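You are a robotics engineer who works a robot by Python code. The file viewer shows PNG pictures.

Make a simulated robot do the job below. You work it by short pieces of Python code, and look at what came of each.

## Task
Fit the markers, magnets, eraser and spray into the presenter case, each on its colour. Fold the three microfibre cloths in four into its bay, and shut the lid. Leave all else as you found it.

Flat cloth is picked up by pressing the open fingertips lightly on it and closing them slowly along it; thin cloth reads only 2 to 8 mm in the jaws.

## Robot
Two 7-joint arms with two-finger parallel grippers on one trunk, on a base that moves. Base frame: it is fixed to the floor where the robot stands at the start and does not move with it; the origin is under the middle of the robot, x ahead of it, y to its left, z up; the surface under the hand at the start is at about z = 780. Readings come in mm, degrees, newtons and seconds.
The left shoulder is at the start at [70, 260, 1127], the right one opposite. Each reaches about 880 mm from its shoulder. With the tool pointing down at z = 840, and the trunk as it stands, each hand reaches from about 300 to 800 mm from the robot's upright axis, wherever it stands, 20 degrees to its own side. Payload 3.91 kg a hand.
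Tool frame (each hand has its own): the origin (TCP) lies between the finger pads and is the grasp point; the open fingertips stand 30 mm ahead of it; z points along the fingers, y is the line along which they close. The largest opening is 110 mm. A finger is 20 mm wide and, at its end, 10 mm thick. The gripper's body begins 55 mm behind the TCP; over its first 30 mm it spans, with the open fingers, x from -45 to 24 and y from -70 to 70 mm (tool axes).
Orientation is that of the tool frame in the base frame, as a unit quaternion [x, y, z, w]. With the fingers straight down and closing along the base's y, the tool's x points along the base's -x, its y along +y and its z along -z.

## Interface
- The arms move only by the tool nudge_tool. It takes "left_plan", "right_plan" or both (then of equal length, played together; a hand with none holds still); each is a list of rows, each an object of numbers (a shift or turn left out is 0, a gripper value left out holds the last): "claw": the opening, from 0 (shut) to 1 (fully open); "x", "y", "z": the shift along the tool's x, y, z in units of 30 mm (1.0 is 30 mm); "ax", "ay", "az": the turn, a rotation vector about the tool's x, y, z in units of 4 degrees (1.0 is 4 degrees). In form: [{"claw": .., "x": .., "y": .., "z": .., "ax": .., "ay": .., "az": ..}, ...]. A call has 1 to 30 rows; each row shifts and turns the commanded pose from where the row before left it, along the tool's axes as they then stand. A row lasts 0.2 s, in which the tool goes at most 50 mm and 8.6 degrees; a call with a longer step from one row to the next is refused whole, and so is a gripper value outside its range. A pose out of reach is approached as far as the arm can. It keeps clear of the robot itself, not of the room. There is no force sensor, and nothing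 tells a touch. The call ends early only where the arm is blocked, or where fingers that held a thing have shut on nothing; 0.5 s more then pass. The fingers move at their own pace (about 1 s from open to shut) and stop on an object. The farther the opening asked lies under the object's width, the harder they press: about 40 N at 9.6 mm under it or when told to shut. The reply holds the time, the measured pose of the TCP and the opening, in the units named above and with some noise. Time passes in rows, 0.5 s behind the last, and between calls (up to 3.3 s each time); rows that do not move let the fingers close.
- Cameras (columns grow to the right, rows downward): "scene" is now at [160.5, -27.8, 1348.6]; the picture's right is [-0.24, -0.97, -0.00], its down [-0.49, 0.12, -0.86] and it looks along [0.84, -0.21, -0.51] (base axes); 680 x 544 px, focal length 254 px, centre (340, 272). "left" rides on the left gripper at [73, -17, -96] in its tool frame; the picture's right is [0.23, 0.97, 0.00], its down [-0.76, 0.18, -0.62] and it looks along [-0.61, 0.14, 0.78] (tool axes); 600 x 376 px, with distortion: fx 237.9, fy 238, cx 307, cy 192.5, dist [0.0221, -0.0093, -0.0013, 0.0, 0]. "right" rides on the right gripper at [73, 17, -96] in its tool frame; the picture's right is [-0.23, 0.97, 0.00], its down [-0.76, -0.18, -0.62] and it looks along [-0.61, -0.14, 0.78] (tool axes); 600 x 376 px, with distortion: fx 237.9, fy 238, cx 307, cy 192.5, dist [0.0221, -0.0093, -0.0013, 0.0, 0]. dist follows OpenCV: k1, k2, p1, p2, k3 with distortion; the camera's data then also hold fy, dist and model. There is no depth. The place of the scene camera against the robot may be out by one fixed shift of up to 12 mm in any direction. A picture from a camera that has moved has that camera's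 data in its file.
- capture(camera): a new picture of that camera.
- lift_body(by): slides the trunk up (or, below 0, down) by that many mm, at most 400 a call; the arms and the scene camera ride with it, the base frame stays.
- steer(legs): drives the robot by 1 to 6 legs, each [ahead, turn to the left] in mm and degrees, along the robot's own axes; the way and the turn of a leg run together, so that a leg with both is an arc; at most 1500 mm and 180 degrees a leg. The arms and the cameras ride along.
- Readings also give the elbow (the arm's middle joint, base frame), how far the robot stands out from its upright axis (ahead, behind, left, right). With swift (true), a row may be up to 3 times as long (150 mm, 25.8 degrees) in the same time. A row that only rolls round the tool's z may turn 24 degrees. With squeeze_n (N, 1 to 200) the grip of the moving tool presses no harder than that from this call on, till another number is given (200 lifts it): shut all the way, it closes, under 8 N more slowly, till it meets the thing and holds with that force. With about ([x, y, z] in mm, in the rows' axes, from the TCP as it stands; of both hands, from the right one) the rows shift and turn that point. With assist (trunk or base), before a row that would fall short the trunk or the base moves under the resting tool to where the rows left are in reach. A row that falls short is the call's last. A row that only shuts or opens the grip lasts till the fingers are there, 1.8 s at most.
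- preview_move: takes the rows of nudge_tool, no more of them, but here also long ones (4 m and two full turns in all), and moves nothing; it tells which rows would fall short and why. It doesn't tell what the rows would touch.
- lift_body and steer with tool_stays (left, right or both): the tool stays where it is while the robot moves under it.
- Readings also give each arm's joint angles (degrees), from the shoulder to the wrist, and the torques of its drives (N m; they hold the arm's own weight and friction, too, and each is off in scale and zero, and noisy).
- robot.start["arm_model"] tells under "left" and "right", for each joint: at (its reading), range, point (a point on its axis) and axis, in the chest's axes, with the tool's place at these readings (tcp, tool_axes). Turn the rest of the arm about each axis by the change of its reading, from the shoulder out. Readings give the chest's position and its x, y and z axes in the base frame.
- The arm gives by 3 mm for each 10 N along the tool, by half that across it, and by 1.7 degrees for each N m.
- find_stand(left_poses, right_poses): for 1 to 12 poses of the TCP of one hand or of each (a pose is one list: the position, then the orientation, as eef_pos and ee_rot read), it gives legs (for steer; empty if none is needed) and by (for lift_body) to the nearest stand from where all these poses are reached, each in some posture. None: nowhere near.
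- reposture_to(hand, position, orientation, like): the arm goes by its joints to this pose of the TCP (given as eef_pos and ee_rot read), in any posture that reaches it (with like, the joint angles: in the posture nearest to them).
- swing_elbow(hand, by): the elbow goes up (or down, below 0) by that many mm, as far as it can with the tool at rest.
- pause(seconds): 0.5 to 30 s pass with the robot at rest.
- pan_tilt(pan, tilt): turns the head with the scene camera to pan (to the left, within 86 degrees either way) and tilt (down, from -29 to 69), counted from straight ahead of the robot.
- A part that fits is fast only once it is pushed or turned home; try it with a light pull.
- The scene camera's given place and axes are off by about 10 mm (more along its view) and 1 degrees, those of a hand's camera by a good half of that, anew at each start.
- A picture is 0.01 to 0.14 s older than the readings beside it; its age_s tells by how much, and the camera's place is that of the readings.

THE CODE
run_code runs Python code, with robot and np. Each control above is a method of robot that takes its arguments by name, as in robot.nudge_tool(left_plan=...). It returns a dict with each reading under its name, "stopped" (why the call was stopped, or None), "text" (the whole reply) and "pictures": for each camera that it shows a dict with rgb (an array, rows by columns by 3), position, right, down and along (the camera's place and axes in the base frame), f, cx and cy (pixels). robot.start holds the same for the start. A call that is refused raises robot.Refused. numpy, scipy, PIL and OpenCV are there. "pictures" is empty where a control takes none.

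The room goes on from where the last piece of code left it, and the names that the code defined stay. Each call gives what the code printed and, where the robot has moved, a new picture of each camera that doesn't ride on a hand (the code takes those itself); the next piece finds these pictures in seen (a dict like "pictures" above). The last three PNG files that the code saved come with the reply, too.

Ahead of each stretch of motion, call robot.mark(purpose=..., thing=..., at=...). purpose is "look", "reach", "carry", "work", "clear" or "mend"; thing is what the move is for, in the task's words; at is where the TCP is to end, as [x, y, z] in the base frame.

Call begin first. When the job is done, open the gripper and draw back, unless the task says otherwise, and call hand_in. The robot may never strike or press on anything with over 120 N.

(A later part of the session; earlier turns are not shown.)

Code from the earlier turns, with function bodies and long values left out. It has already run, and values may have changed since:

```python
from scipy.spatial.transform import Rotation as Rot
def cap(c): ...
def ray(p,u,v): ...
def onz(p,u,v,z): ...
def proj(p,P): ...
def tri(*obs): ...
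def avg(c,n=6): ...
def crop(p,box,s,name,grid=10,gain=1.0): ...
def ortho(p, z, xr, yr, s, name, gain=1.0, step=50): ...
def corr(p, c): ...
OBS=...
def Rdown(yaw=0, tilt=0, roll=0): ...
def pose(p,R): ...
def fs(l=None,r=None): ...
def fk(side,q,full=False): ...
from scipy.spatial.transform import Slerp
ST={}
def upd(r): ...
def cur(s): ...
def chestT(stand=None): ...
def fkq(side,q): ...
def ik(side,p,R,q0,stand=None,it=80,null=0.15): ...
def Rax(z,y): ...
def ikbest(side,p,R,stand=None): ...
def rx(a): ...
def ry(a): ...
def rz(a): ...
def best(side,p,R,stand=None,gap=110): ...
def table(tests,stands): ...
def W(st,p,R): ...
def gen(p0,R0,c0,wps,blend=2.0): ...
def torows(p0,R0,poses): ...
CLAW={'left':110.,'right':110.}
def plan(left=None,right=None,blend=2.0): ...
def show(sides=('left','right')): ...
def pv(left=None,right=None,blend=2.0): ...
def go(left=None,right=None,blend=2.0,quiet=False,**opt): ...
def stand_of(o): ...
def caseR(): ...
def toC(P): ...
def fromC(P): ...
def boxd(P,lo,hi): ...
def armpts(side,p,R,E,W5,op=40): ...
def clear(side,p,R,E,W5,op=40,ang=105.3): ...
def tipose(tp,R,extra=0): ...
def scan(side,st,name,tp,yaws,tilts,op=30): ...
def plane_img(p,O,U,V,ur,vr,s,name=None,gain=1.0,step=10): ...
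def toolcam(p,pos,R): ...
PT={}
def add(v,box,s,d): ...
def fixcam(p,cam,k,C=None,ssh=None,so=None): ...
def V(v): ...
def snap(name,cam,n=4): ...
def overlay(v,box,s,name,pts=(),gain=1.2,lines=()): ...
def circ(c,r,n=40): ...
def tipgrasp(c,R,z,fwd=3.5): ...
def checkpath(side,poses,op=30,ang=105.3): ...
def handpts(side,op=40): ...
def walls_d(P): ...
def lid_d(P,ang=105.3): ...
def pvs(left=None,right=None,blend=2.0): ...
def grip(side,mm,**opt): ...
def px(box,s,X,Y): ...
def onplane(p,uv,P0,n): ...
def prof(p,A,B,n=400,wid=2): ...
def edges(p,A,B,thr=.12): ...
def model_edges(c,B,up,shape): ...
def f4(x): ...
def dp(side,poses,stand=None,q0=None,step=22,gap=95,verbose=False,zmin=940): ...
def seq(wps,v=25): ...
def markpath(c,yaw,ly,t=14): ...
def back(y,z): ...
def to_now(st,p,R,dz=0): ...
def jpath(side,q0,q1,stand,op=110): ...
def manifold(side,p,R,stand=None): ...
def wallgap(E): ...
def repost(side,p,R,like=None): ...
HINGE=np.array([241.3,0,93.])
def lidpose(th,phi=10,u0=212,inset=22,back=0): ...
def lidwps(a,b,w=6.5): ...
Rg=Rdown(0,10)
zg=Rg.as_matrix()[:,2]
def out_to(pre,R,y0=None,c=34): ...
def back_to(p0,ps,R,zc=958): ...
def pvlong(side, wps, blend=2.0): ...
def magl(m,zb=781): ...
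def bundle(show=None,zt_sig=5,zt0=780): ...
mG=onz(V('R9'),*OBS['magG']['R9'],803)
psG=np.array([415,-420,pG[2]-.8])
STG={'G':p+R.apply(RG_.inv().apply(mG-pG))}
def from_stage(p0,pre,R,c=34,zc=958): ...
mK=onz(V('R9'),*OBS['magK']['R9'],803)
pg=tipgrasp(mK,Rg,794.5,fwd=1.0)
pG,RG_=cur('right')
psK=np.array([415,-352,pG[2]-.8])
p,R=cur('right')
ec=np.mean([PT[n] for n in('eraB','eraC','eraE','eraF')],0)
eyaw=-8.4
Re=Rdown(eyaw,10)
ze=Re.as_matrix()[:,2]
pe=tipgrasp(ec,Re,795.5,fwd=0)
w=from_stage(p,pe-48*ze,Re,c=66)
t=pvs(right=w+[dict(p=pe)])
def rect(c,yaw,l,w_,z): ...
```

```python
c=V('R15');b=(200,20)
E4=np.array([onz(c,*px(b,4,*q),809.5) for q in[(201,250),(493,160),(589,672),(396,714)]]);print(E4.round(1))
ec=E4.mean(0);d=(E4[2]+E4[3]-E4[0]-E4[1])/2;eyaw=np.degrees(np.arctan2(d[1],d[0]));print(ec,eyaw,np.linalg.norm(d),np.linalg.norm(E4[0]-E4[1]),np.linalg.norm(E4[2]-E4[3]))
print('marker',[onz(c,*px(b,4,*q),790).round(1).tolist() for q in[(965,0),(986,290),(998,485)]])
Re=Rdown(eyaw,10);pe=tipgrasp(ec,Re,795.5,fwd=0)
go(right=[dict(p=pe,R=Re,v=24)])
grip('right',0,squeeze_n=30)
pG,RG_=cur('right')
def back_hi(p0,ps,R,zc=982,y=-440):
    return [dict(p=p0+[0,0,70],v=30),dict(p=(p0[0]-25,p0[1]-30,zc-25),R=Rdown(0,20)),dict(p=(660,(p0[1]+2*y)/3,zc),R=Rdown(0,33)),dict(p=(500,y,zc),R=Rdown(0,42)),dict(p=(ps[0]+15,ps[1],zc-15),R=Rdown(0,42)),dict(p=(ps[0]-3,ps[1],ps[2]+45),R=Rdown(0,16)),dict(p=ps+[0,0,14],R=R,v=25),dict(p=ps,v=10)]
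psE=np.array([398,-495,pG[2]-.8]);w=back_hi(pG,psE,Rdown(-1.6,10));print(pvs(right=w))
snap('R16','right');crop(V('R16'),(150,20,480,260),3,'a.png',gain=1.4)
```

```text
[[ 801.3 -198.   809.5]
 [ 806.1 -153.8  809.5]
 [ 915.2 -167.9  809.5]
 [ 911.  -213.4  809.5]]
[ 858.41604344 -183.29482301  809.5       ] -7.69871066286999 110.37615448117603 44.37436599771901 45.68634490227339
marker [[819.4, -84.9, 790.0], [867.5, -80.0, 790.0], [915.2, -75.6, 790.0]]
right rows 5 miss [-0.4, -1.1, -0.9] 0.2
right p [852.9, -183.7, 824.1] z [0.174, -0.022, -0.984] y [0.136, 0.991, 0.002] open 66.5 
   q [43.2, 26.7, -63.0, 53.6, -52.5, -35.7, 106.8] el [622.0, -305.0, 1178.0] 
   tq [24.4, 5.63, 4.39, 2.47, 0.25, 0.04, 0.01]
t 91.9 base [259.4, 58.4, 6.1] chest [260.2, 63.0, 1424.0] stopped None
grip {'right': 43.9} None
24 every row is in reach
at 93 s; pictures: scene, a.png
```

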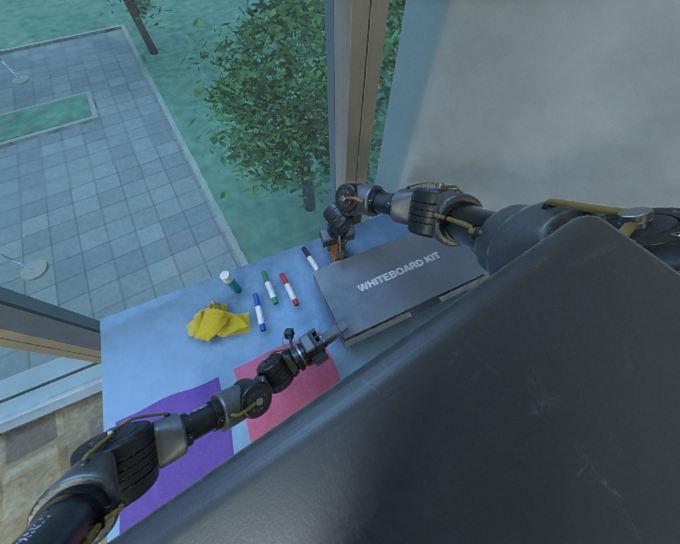

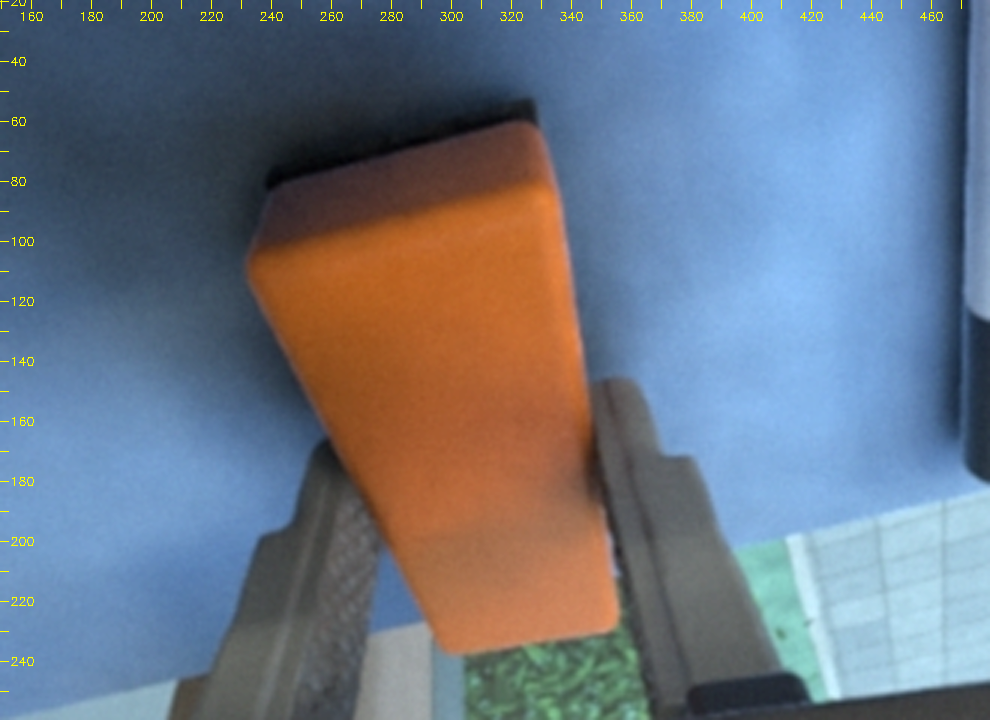

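```python
def lid_d(P,ang=105.3):
    C=toC(P)-HINGE; a=np.radians(ang); u=np.array([-np.cos(a),0,np.sin(a)]); n=np.array([np.sin(a),0,np.cos(a)])
    L=np.c_[C@u,C[:,1],C@n]
    return np.minimum(boxd(L,[0,-500,0],[243,0,5]),boxd(L,[240,-299,0],[266,-199,6]))
def swept(side,wps,obj,ang,op,blend=2.0):
    g=[(*cur(side),0)]+gen(*cur(side),CLAW[side],wps,blend);H=handpts(side,op);o=[]
    for (a,A,_),(b_,B,_) in zip(g[:-1],g[1:]):
        for f in(.33,.66,1):
            p=a+f*(b_-a);R=Slerp([0,1],Rot.concatenate([A,B]))(f)
            P=R.apply(H[:,:3])+p;row=[(lid_d(P,ang)-H[:,3]).min(),(walls_d(P)-H[:,3]).min()]
            if obj is not None: P=R.apply(obj)+p;row+=[lid_d(P,ang).min(),walls_d(P).min()]
            o.append(row)
    return np.min(o,0).round(1).tolist()
def boxpts(c,yaw,l,w_,z0,z1): 
    A=Rot.from_euler('z',yaw,degrees=True);return A.apply([[x,y,0] for x in np.linspace(-l/2,l/2,7) for y in(-w_/2,w_/2)]*2)+np.c_[np.full(28,c[0]),np.full(28,c[1]),[z0]*14+[z1]*14]
objE=RG_.inv().apply(boxpts(ec,eyaw,110,45,781,811)-pG)
cl=swept('right',w,objE,7.5,44);print(cl);assert min(cl)>6
robot.mark(purpose='carry',thing='eraser (to the free table until the lid is open again)',at=[float(v) for v in psE])
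go(right=w);assert not ST['stopped']
robot.mark(purpose='clear',thing='eraser',at=[float(v) for v in psE+[0,0,50]])
grip('right',62)
p,R=cur('right');STG['E']=p+R.apply(RG_.inv().apply(ec-pG));print(STG['E'])
snap('R17','right');overlay('R17',(150,20,480,260),3,'a.png',lines=[rect(STG['E'],-1.6,110,45,809.5)],gain=1.4)
myaw=5.6;mc=np.array([848.6,-81.9,790]);Rm=Rdown(myaw,10);zm=Rm.as_matrix()[:,2];pm=tipgrasp(mc,Rm,784.5,fwd=0)
w=from_stage(p,pm-45*zm,Rm,c=40);w[0]['p']=p+[-3,0,50];w[0]['c']=62;w[2]['p']=(480,-450,958)
t=pvs(right=w+[dict(p=pm)]);print(t,swept('right',w+[dict(p=pm)],None,7.5,40))
```

```text
[19.1, 28.3, 9.6, 36.1]
right rows 24 miss [0.3, -0.1, 2.3] 0.16
right p [398.3, -495.1, 825.9] z [0.171, -0.006, -0.985] y [0.028, 1.0, -0.002] open 43.9 
   q [-16.0, 77.8, -78.3, 94.9, 15.1, -17.2, 91.0] el [373.0, -552.0, 1317.0] 
   tq [-0.94, 25.67, -1.16, 0.39, 0.16, -0.02, 0.06]
t 98.5 base [259.4, 58.4, 6.1] chest [260.2, 62.9, 1423.8] stopped None
grip {'right': 61.9} None
[ 403.39188613 -494.4482828   810.67541074]
24 every row is in reach [4.3, 18.4]
at 99 s; pictures: scene, a.png
```

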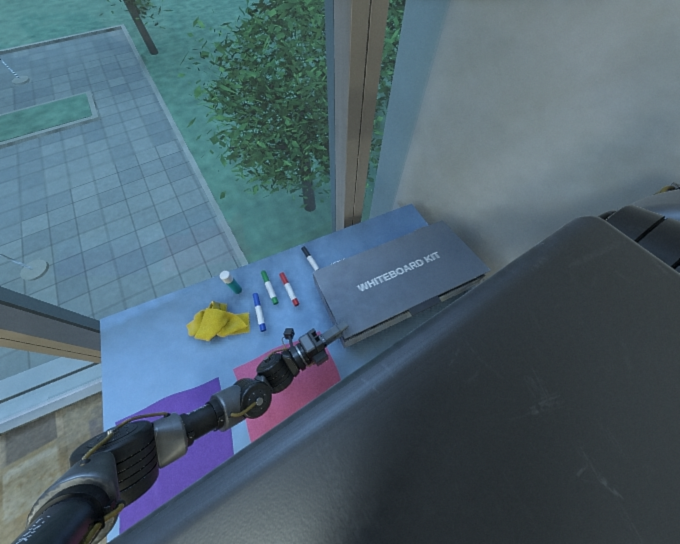

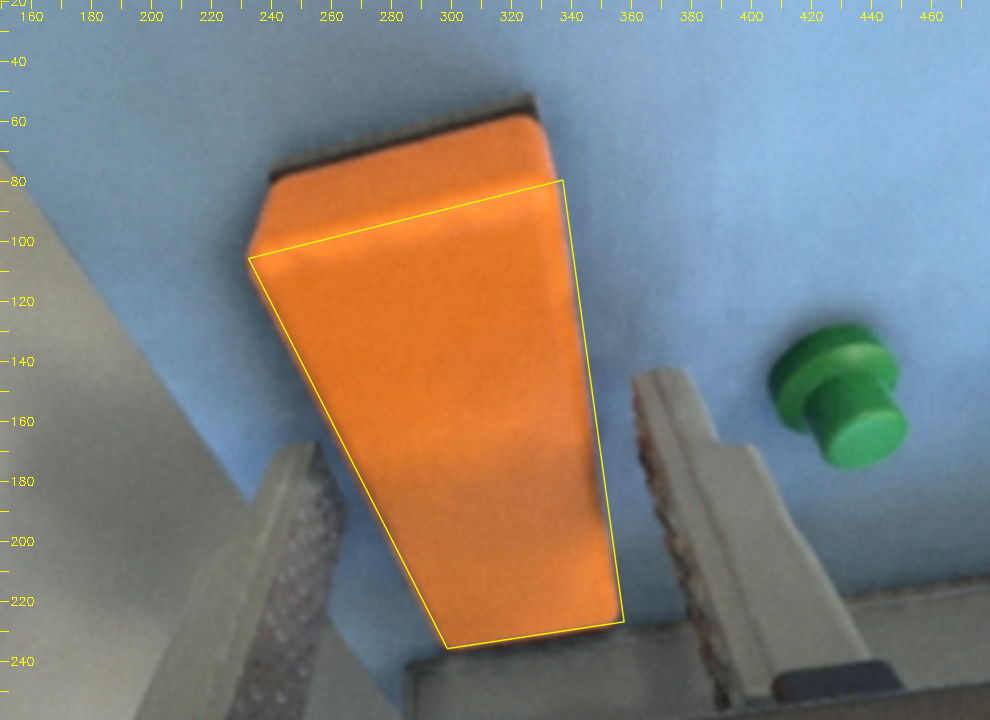

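```python
Rm=Rdown(myaw,5);zm=Rm.as_matrix()[:,2];pm=tipgrasp(mc,Rm,784.3,fwd=0)
w=from_stage(p,pm-42*zm,Rm,c=40);w[0]['p']=p+[-3,0,50];w[0]['c']=62;w[2]['p']=(480,-450,958);w[4]['R']=Rdown(myaw,13)
t=pvs(right=w+[dict(p=pm)]);print(t,swept('right',w+[dict(p=pm)],None,7.5,40));assert 'every row' in t
robot.mark(purpose='reach',thing='black marker',at=[float(v) for v in pm])
go(right=w)
def markl(c,yaw,z=790,L=135,r=9.3):
    return [rect(c,yaw,L,2*r,z)]
snap('R18','right',6);overlay('R18',(200,0,440,240),4,'a.png',lines=markl(mc,myaw),gain=1.2)
```

```text
24 every row is in reach [14.5, 24.5]
right rows 23 miss [-0.3, 1.7, -0.6] 0.41
right p [842.1, -80.8, 855.4] z [0.082, 0.004, -0.997] y [-0.1, 0.995, -0.004] open 39.8 
   q [50.0, 17.1, -68.4, 52.1, -64.2, -35.2, 108.8] el [656.0, -240.0, 1195.0] 
   tq [25.32, 2.3, 4.23, 2.55, -0.08, -0.08, 0.11]
t 104.3 base [259.4, 58.4, 6.1] chest [260.1, 62.9, 1423.7] stopped None
at 104 s; pictures: scene, a.png
```

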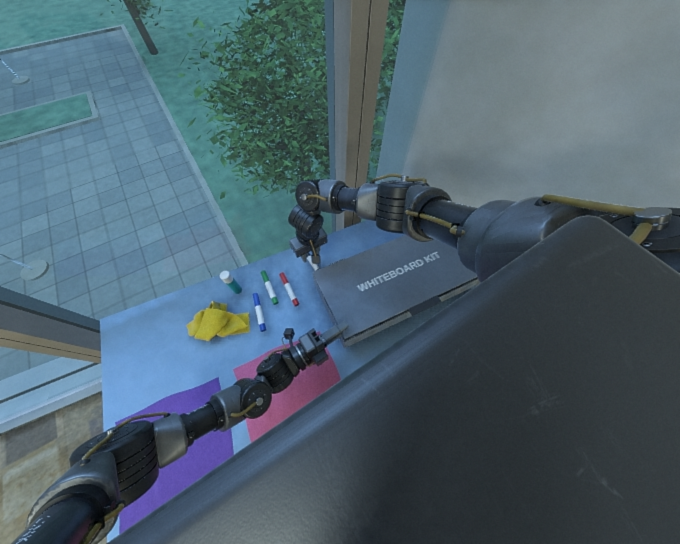

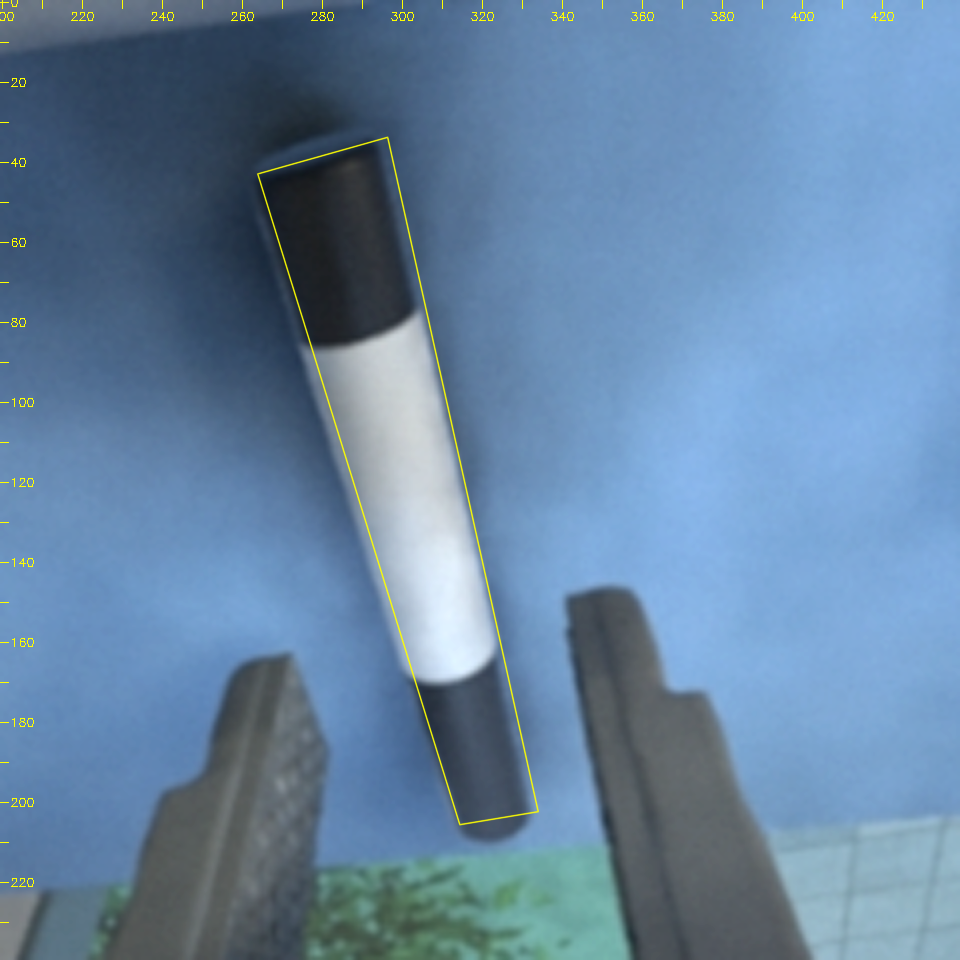

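```python
mc=np.array([848.6,-83.1,790]);pm=tipgrasp(mc,Rm,784.0,fwd=0)
go(right=[dict(p=pm,R=Rm,v=22)])
grip('right',0,squeeze_n=50)
pG,RG_=cur('right');print(pG)
def cylpts(c,yaw,L=135,r=9.5):
    A=Rot.from_euler('z',yaw,degrees=True);return A.apply([[x,r*np.cos(a),r*np.sin(a)] for x in np.linspace(-L/2,L/2,7) for a in np.arange(8)*np.pi/4])+c
objM=RG_.inv().apply(cylpts(mc,myaw)-pG)
snap('R19','right',6);overlay('R19',(200,0,440,280),3,'a.png',lines=markl(mc,myaw),gain=1.3)
w=[dict(p=pG+[0,0,80],v=30),dict(p=(825,-115,962),R=Rdown(2,14)),dict(p=(660,-310,988),R=Rdown(0,28)),dict(p=(500,-440,990),R=Rdown(0,38)),dict(p=(395,-450,962),R=Rdown(0,40))]
t=pvs(right=w);cl=swept('right',w,objM,7.5,19);print(t,cl)
P=Rdown(0,40).apply(np.r_[objM,handpts('right',19)[:,:3]])+w[-1]['p'];print('sweep clearance',min(lid_d(P,a).min() for a in range(5,106,3)))
```

```text
right rows 4 miss [-0.1, -0.6, 0.1] 0.43
right p [845.9, -84.0, 814.0] z [0.094, 0.007, -0.996] y [-0.1, 0.995, -0.003] open 39.8 
   q [48.4, 13.7, -70.6, 41.3, -54.9, -31.2, 99.9] el [650.0, -218.0, 1183.0] 
   tq [25.14, 1.38, 3.27, 1.63, 0.1, 0.12, 0.0]
t 105.6 base [259.4, 58.4, 6.1] chest [260.2, 63.2, 1423.7] stopped None
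grip {'right': 17.7} None
[845.9 -84.2 813.5]
20 every row is in reach [15.5, 25.7, 13.1, 19.3]
sweep clearance 54.48165715523834
at 106 s; pictures: scene, a.png
```

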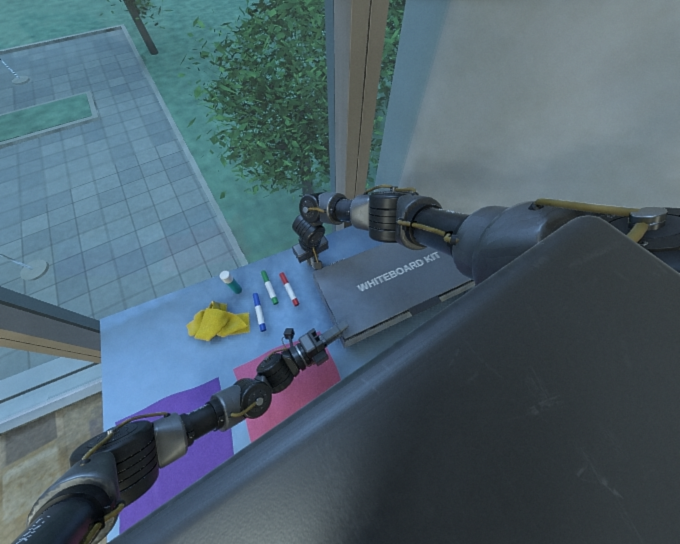

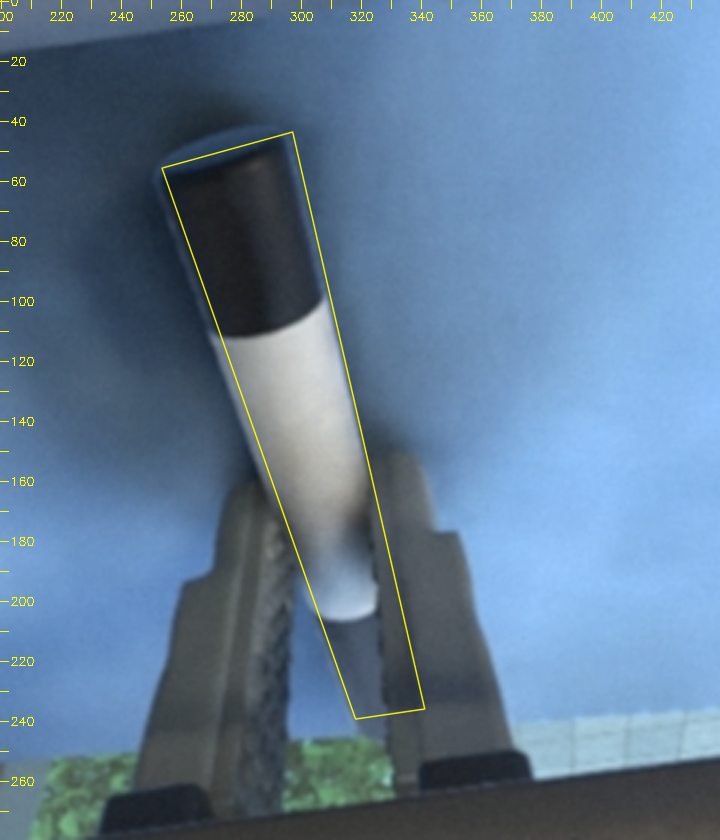

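```python
w[-1]['p']=(420,-450,965)
robot.mark(purpose='carry',thing='black marker',at=[610,-405,860])
go(right=w);assert not ST['stopped']
wl=lidwps(8,105.3);t=pvs(left=wl);print(t);assert 'every row' in t
robot.mark(purpose='work',thing='lid of the case (open again)',at=[float(v) for v in lidpose(105.3)[0]])
go(left=wl)
snap('L16','left');crop(V('L16'),(150,0,450,240),3,'a.png',gain=1.3)
snap('R20','right',6);crop(V('R20'),(0,0,600,376),2,'b.png',gain=1.4,grid=20)
```

```text
right rows 19 miss [-2.0, 0.6, -0.5] 0.34
right p [418.0, -449.4, 964.5] z [0.64, 0.003, -0.769] y [0.001, 1.0, 0.004] open 17.5 
   q [-31.3, 81.1, -87.5, 115.0, 73.9, -14.7, 62.3] el [353.0, -560.0, 1346.0] 
   tq [-3.67, 21.08, -3.01, 1.41, 1.06, 0.2, 0.1]
t 110.4 base [259.4, 58.4, 6.1] chest [260.2, 63.0, 1423.1] stopped None
17 every row is in reach
left rows 17 miss [-0.7, 1.1, 1.6] 0.52
left p [820.9, -49.6, 1083.6] z [-0.067, -0.983, -0.172] y [0.966, -0.02, -0.259] open 14.5 
   q [59.5, -0.4, -83.6, 49.9, -26.6, 40.1, 56.8] el [631.0, 331.0, 1236.0] 
   tq [23.39, -5.06, 5.98, 3.42, 1.45, 0.87, -0.06]
t 114.2 base [259.4, 58.4, 6.1] chest [259.9, 63.2, 1424.6] stopped None
at 114 s; pictures: scene, a.png, b.png
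```

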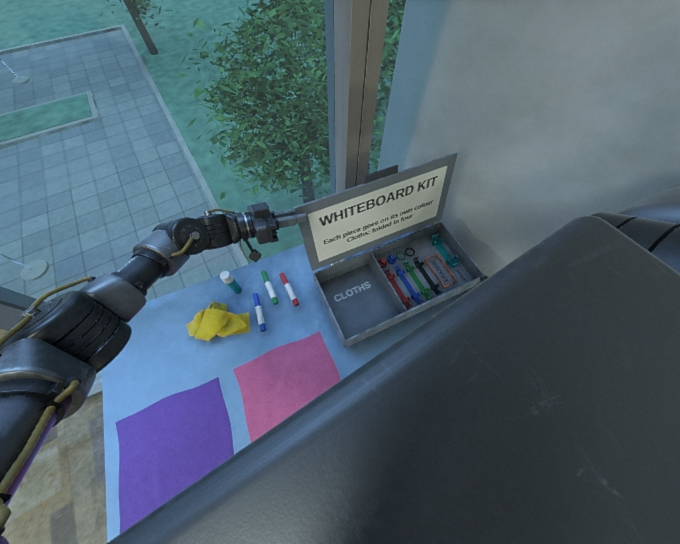

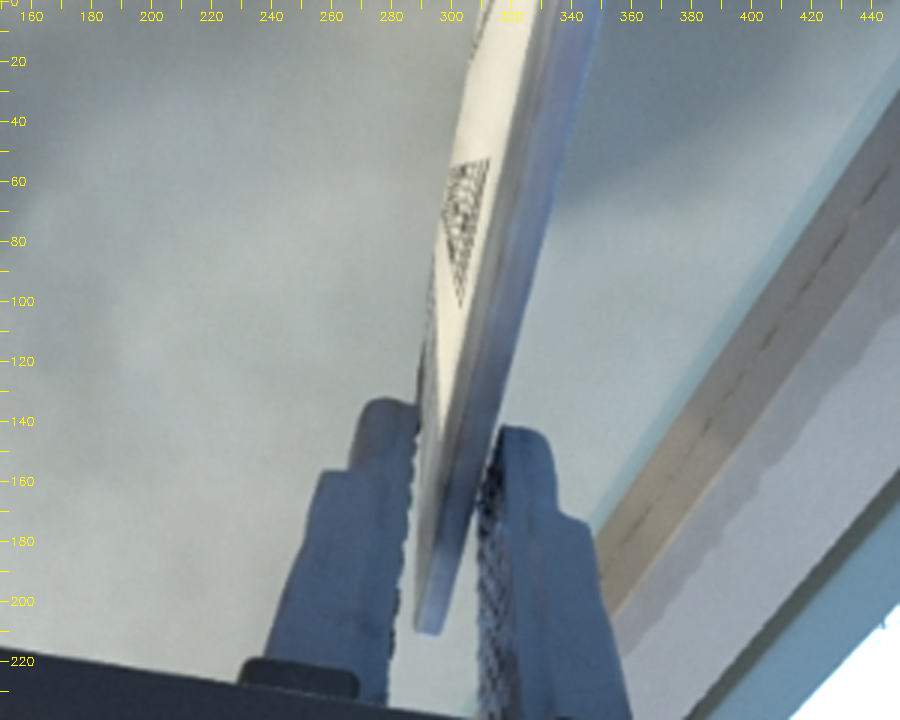

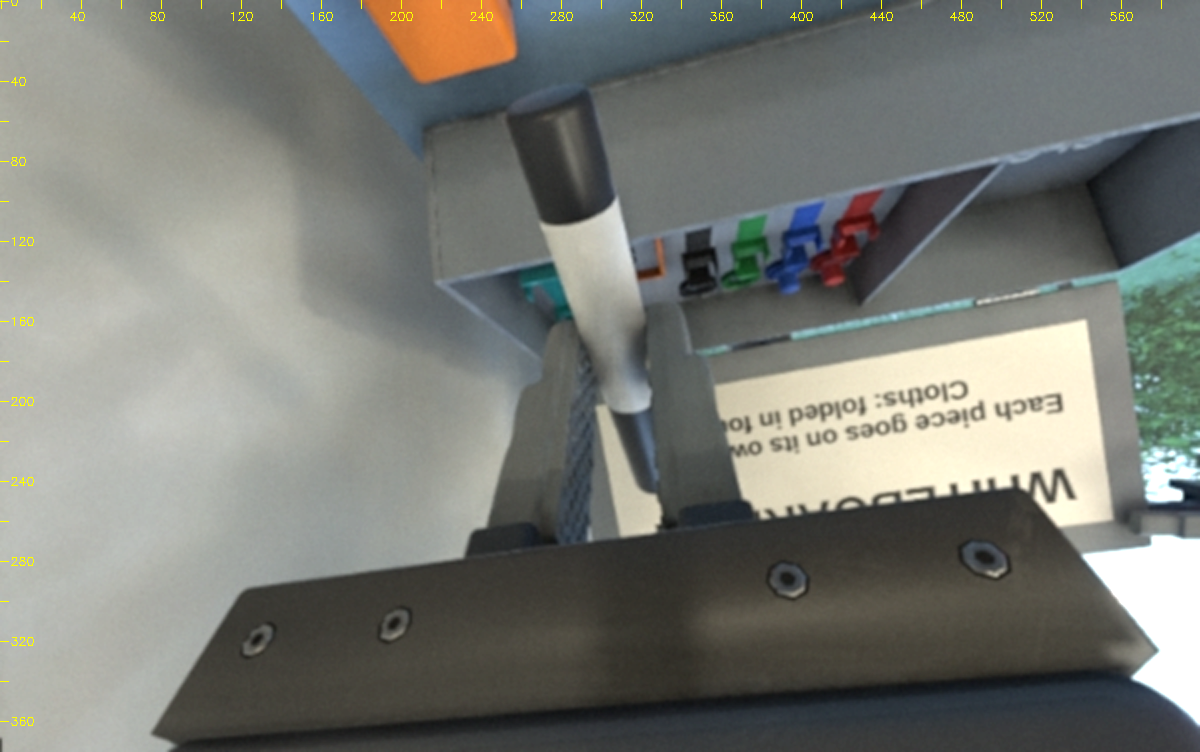

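```python
def markhand(c,yaw,pG,RG): 
    # marker centre and frame in the hand
    return RG.inv().apply(np.array(c)-pG),RG.inv()*Rot.from_euler('z',yaw,degrees=True)
Mh=(RG_.inv().apply(mc-pG)*[1,0,1],Rdown(0,5).inv())
def markpose(c,yaw=-1.6):
    R=Rot.from_euler('z',yaw,degrees=True)*Mh[1].inv();return np.array(c,float)-R.apply(Mh[0]),R
laneK=fromC([106,-353.5,54]);print(laneK,Mh[0])
ph,Rh=markpose(laneK+[0,0,50])
wr=[dict(p=(520,-425,955),R=Rdown(-1,28)),dict(p=ph+[-4,0,18],R=Rdown(-1.6,10)),dict(p=ph,R=Rh,v=20)]
wl=[dict(zip(('p','R'),lidpose(105.3,back=45)),v=25,c=30),dict(p=(740,130,1075),R=Rdown(-60,55)*Rot.from_euler('z',45,degrees=True)),dict(p=(600,380,990),R=Rdown(-35,35))]
print(pvs(left=wl,right=wr),swept('right',wr,objM,105.3,19),swept('left',wl,None,105.3,20))
print(pvs(right=wr+[dict(p=ph-[0,0,55])]))
```

```text
[ 617.08837291 -406.12186937  834.        ] [-0.57883052  0.         23.65640633]
21 every row is in reach [119.0, 51.7, 67.9, 21.8] [6.1, 185.2]
9 every row is in reach
at 114 s; pictures: scene
```

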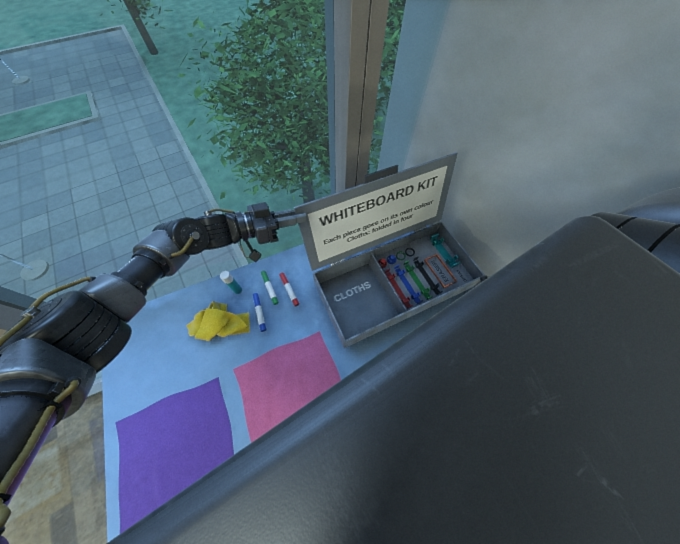

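```python
wl=[dict(zip(('p','R'),lidpose(105.3,back=60)),v=28,c=30),dict(p=(610,370,1000),R=Rdown(-35,40))]
t=pvs(left=wl,right=wr);print(t,swept('left',wl,None,105.3,20));assert 'every row' in t
robot.mark(purpose='carry',thing='black marker',at=[float(v) for v in ph])
go(left=wl,right=wr)
snap('R21','right',8);crop(V('R21'),(100,0,520,260),3,'a.png',gain=1.5)
def caseview(v,z,name,xr=(0,238),yr=(-500,-205),s=4,gain=1.5):
    # picture: columns = -case y, rows = -case x
    p=V(v) if isinstance(v,str) else v
    return plane_img(p,fromC([0,0,z]),-caseR().apply([0,1,0]),-caseR().apply([1,0,0]),(-yr[1],-yr[0]),(-xr[1],-xr[0]),s,name,gain=gain,step=20)
caseview('R21',41.5,'b.png');
```

```text
14 every row is in reach [6.1, 185.5]
left rows 14 miss [0.1, 0.1, -2.2] 0.44
right rows 14 miss [0.7, -0.1, -0.1] 0.27
left p [610.1, 370.1, 997.8] z [0.527, -0.375, -0.762] y [0.576, 0.817, -0.004] open 29.4 
   q [34.1, 67.6, -82.5, 127.0, -10.8, -33.4, 63.3] el [364.0, 676.0, 1283.0] 
   tq [9.91, 9.02, 5.37, 4.86, 1.1, 0.27, 0.06]
right p [615.2, -406.1, 907.4] z [0.09, 0.001, -0.996] y [0.03, 1.0, 0.003] open 17.5 
   q [16.7, 74.8, -59.1, 105.4, -47.1, -26.3, 112.6] el [447.0, -538.0, 1309.0] 
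   tq [8.54, 23.28, 5.38, 1.54, 0.04, 0.02, 0.09]
t 117.4 base [259.4, 58.4, 6.1] chest [260.2, 63.1, 1424.0] stopped None
at 117 s; pictures: scene, a.png, b.png
```

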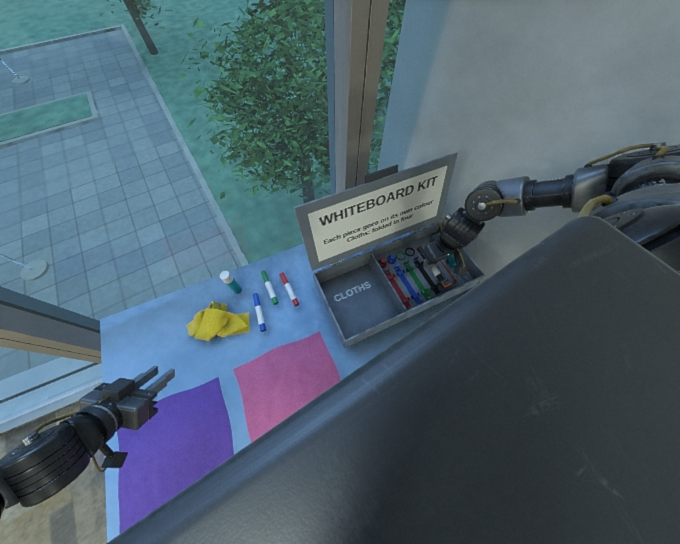

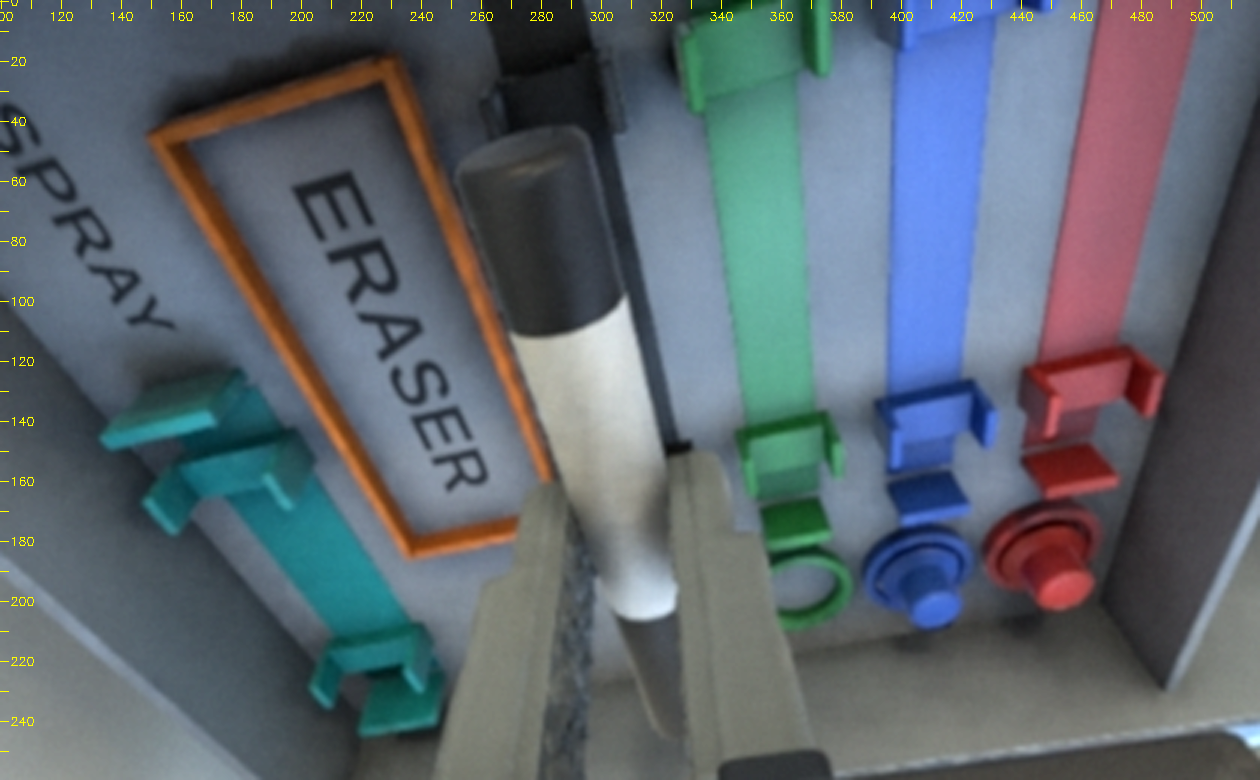

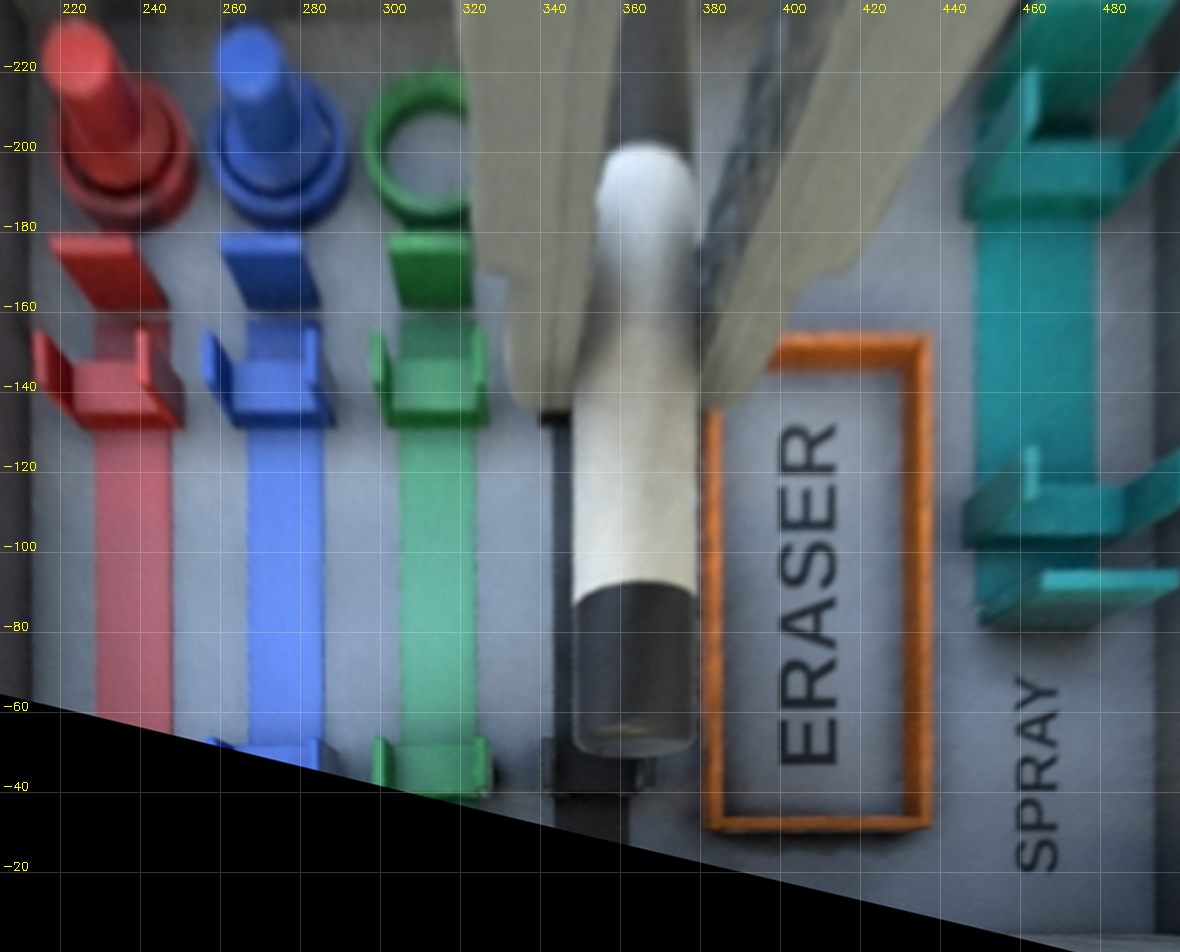

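```python
LANE={'R':-238.3,'B':-276.4,'G':-314.5,'K':-352.7};SEAT=57.3
laneK=fromC([91,LANE['K'],SEAT]);ps_,Rs_=markpose(laneK);print(ps_.round(1))
robot.mark(purpose='carry',thing='black marker',at=[float(v) for v in ps_])
w=[dict(p=ps_+[0,0,28],R=Rs_,v=20),dict(p=ps_+[0,0,14],v=12),dict(p=ps_+[0,0,-4],v=6)]
print(swept('right',w,objM,105.3,19))
go(right=w,blend=1.2)
print('above seat',(cur('right')[0]-ps_).round(1))
snap('R22','right',6);crop(V('R22'),(180,0,480,260),4,'a.png',gain=1.7)
```

```text
[ 599.5 -404.8  860.8]
[119.0, 67.2, 68.0, 19.4]
right rows 7 miss [0.0, -0.2, 4.4] 0.41
right p [599.5, -405.0, 861.2] z [0.086, -0.009, -0.996] y [0.03, 1.0, -0.007] open 17.5 
   q [12.8, 70.6, -60.9, 99.3, -40.2, -27.4, 107.1] el [443.0, -528.0, 1280.0] 
   tq [6.07, 18.62, 2.92, 0.67, -0.14, 0.09, 0.14]
t 119.0 base [259.4, 58.4, 6.1] chest [259.0, 64.7, 1424.2] stopped None
above seat [ 0.  -0.2  0.4]
at 119 s; pictures: scene, a.png
```

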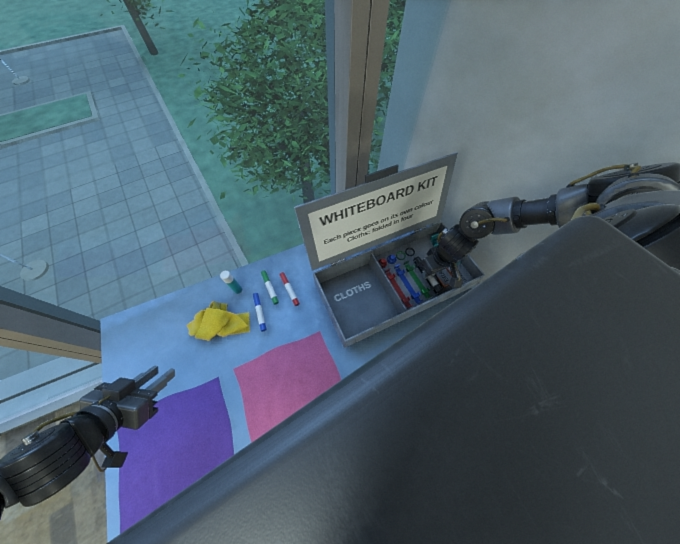

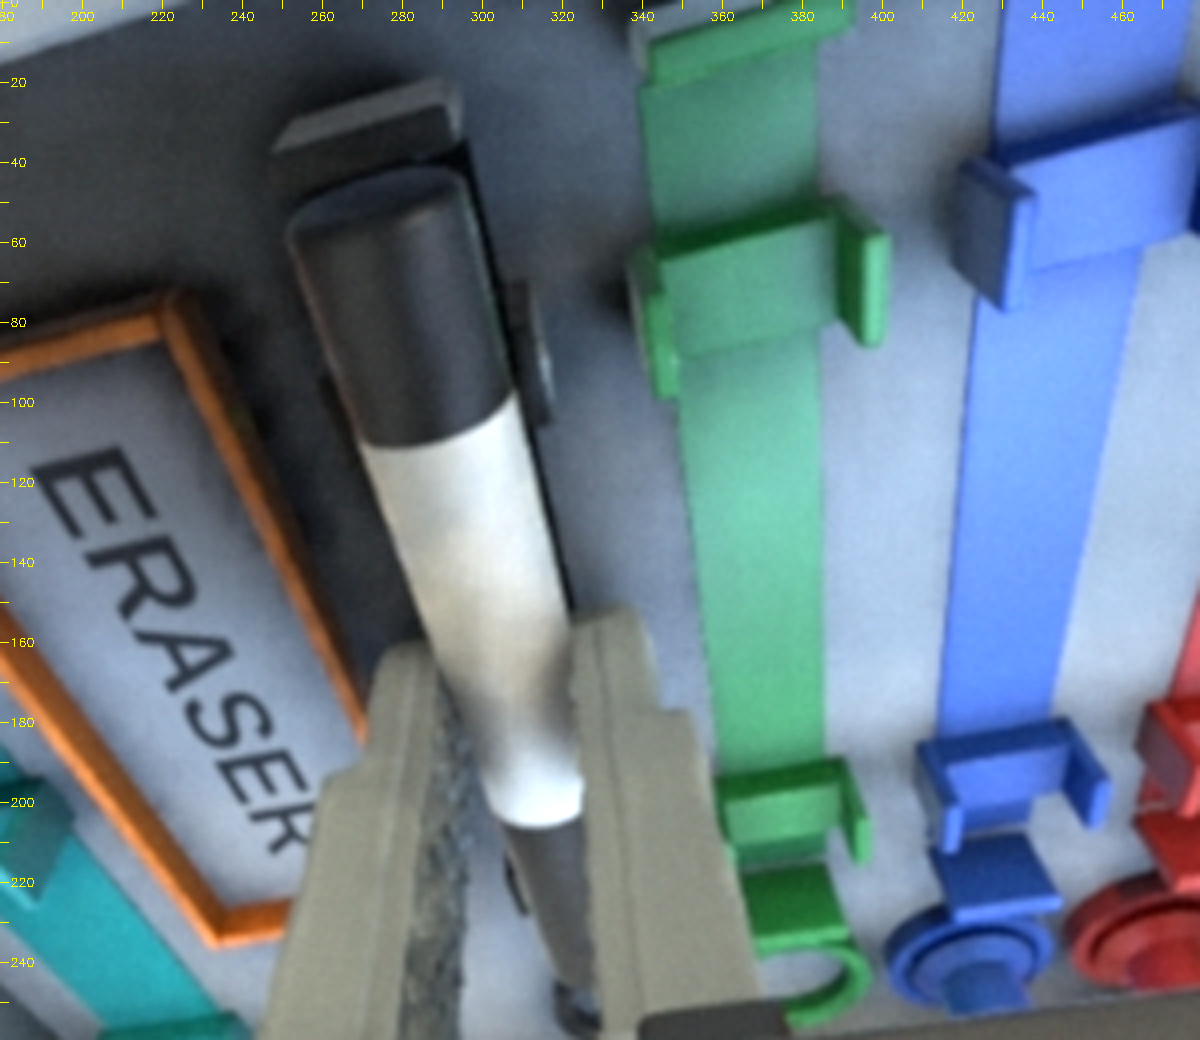

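```python
for n,a,b_ in[('near base top back-left',(702,97),(680,360)),('near base top back-right',(803,72),(838,312)),('far base top front-right',(823,428),(838,787)),('far base top front-left',(750,441),(727,806)),('far floor front-right',(829,412),(842,757)),('arm top far',(838,476),(863,862))]:
    X,e=tri((V('R21'),*px((100,0),3,*a)),(V('R22'),*px((180,0),4,*b_)));print(n,toC(X).round(1),e)
def dz_rows(side,steps,**opt):
    # shifts of the commanded pose along the base z, one row each
    R=cur(side)[1];rows=[dict(zip('xyz',(float(v) for v in R.inv().apply([0,0,s])/30))) for s in steps]
    r=upd(robot.nudge_tool(**{side+'_plan':rows},**opt));print('dz',sum(steps),'->',ST[side+'_eef_pos'],ST[side+'_opening'],ST[side+'_joint torques'],r['stopped'])
robot.mark(purpose='work',thing='black marker (press home)',at=[float(v) for v in ps_])
dz_rows('right',[-4,-4])
snap('R23','right',4);crop(V('R23'),(180,0,480,260),4,'a.png',gain=1.7)
```

```text
near base top back-left [  49.6 -324.    50.7] [0.6, 0.6]
near base top back-right [  51.8 -303.5   42.8] [0.5, 0.5]
far base top front-right [ 132.1 -304.1   48. ] [0.0, 0.0]
far base top front-left [ 129.9 -324.    50.3] [0.0, 0.0]
far floor front-right [ 132.8 -301.1   40.1] [0.3, 0.3]
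arm top far [ 140.9 -302.7   58.6] [0.2, 0.2]
dz -8 -> [599.4, -404.9, 861.1] 17.5 [2.52, 12.3, -0.12, -0.46, -0.06, 0.32, -0.01] None
at 120 s; pictures: scene, a.png
```

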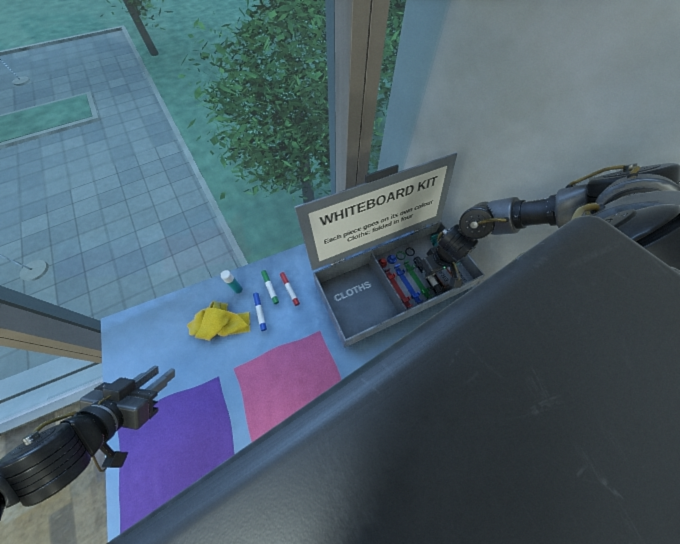

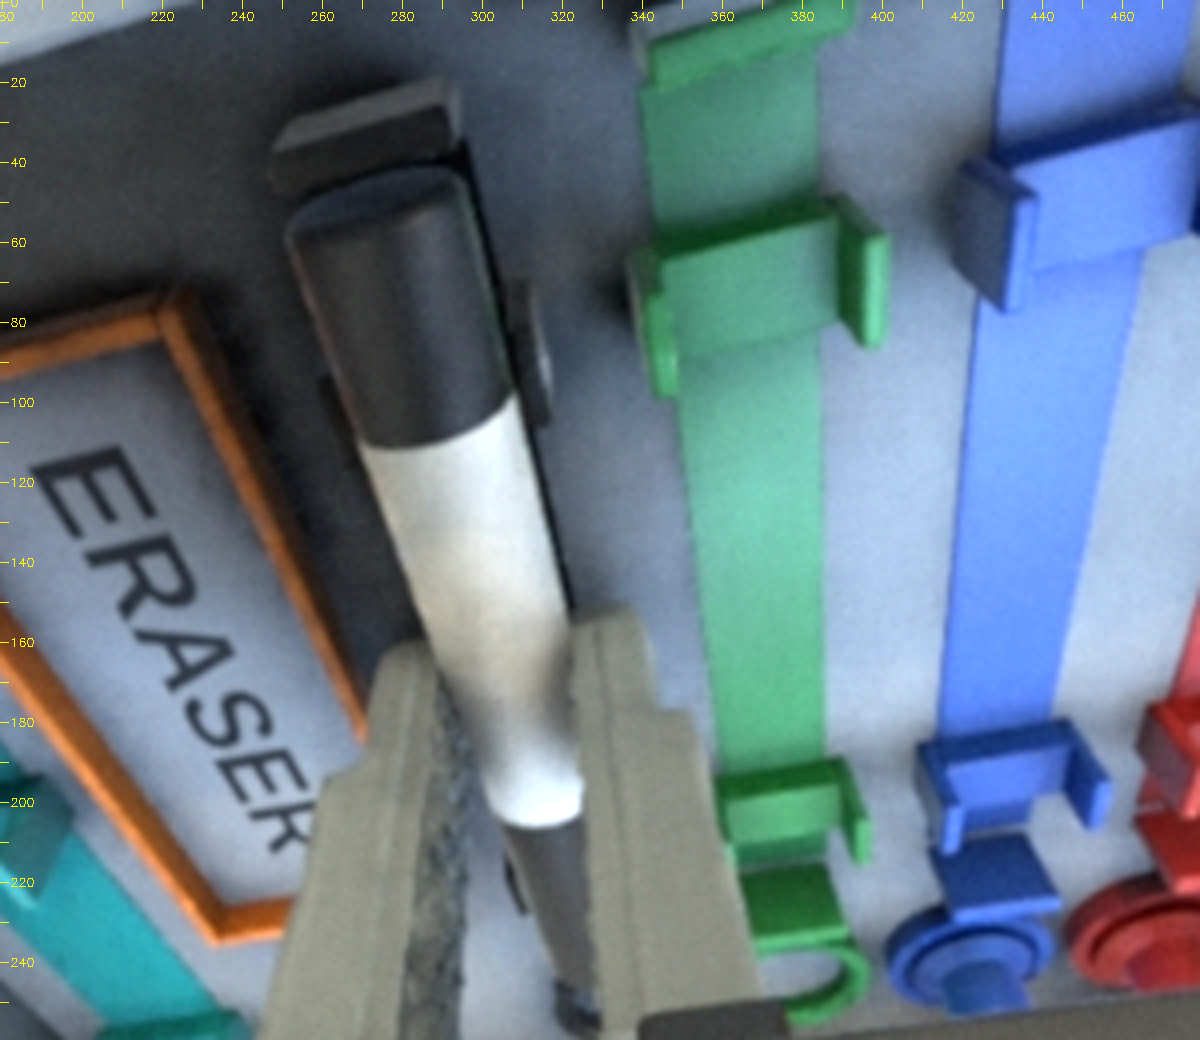

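```python
dz_rows('right',[6.2,6.1,2.5])
```

```text
dz 14.8 -> [599.6, -404.8, 864.3] 17.5 [8.33, 23.09, 4.58, 1.73, -0.02, -0.06, 0.06] None
at 121 s; pictures: scene
```

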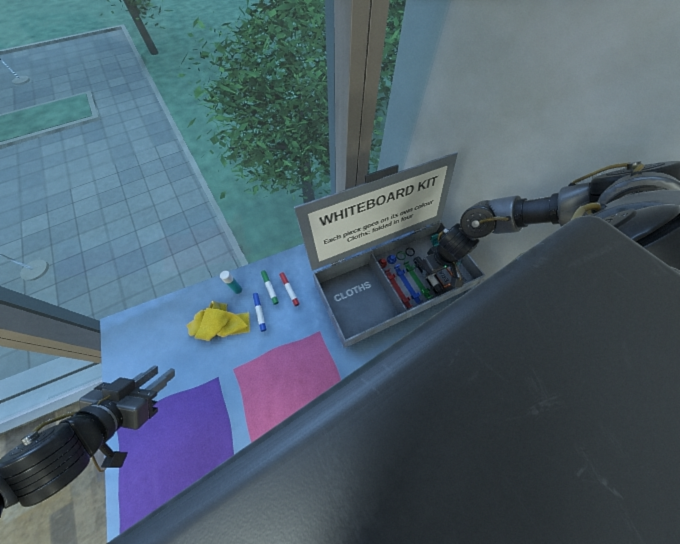

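```python
robot.mark(purpose='work',thing='black marker (press home)',at=[float(v) for v in ps_])
dz_rows('right',[6,6,0,-7,-7,-6,-6,-5])
dz_rows('right',[8,8.5,2.2])
snap('R24','right',4);crop(V('R24'),(180,0,480,260),4,'a.png',gain=1.7)
```

```text
dz -19 -> [599.3, -404.8, 860.7] 17.5 [-1.17, 10.71, -1.97, -1.49, -0.14, 0.18, 0.01] None
dz 18.7 -> [599.3, -405.1, 864.3] 17.5 [8.34, 23.08, 4.69, 1.38, 0.03, -0.02, 0.06] None
at 124 s; pictures: scene, a.png
```

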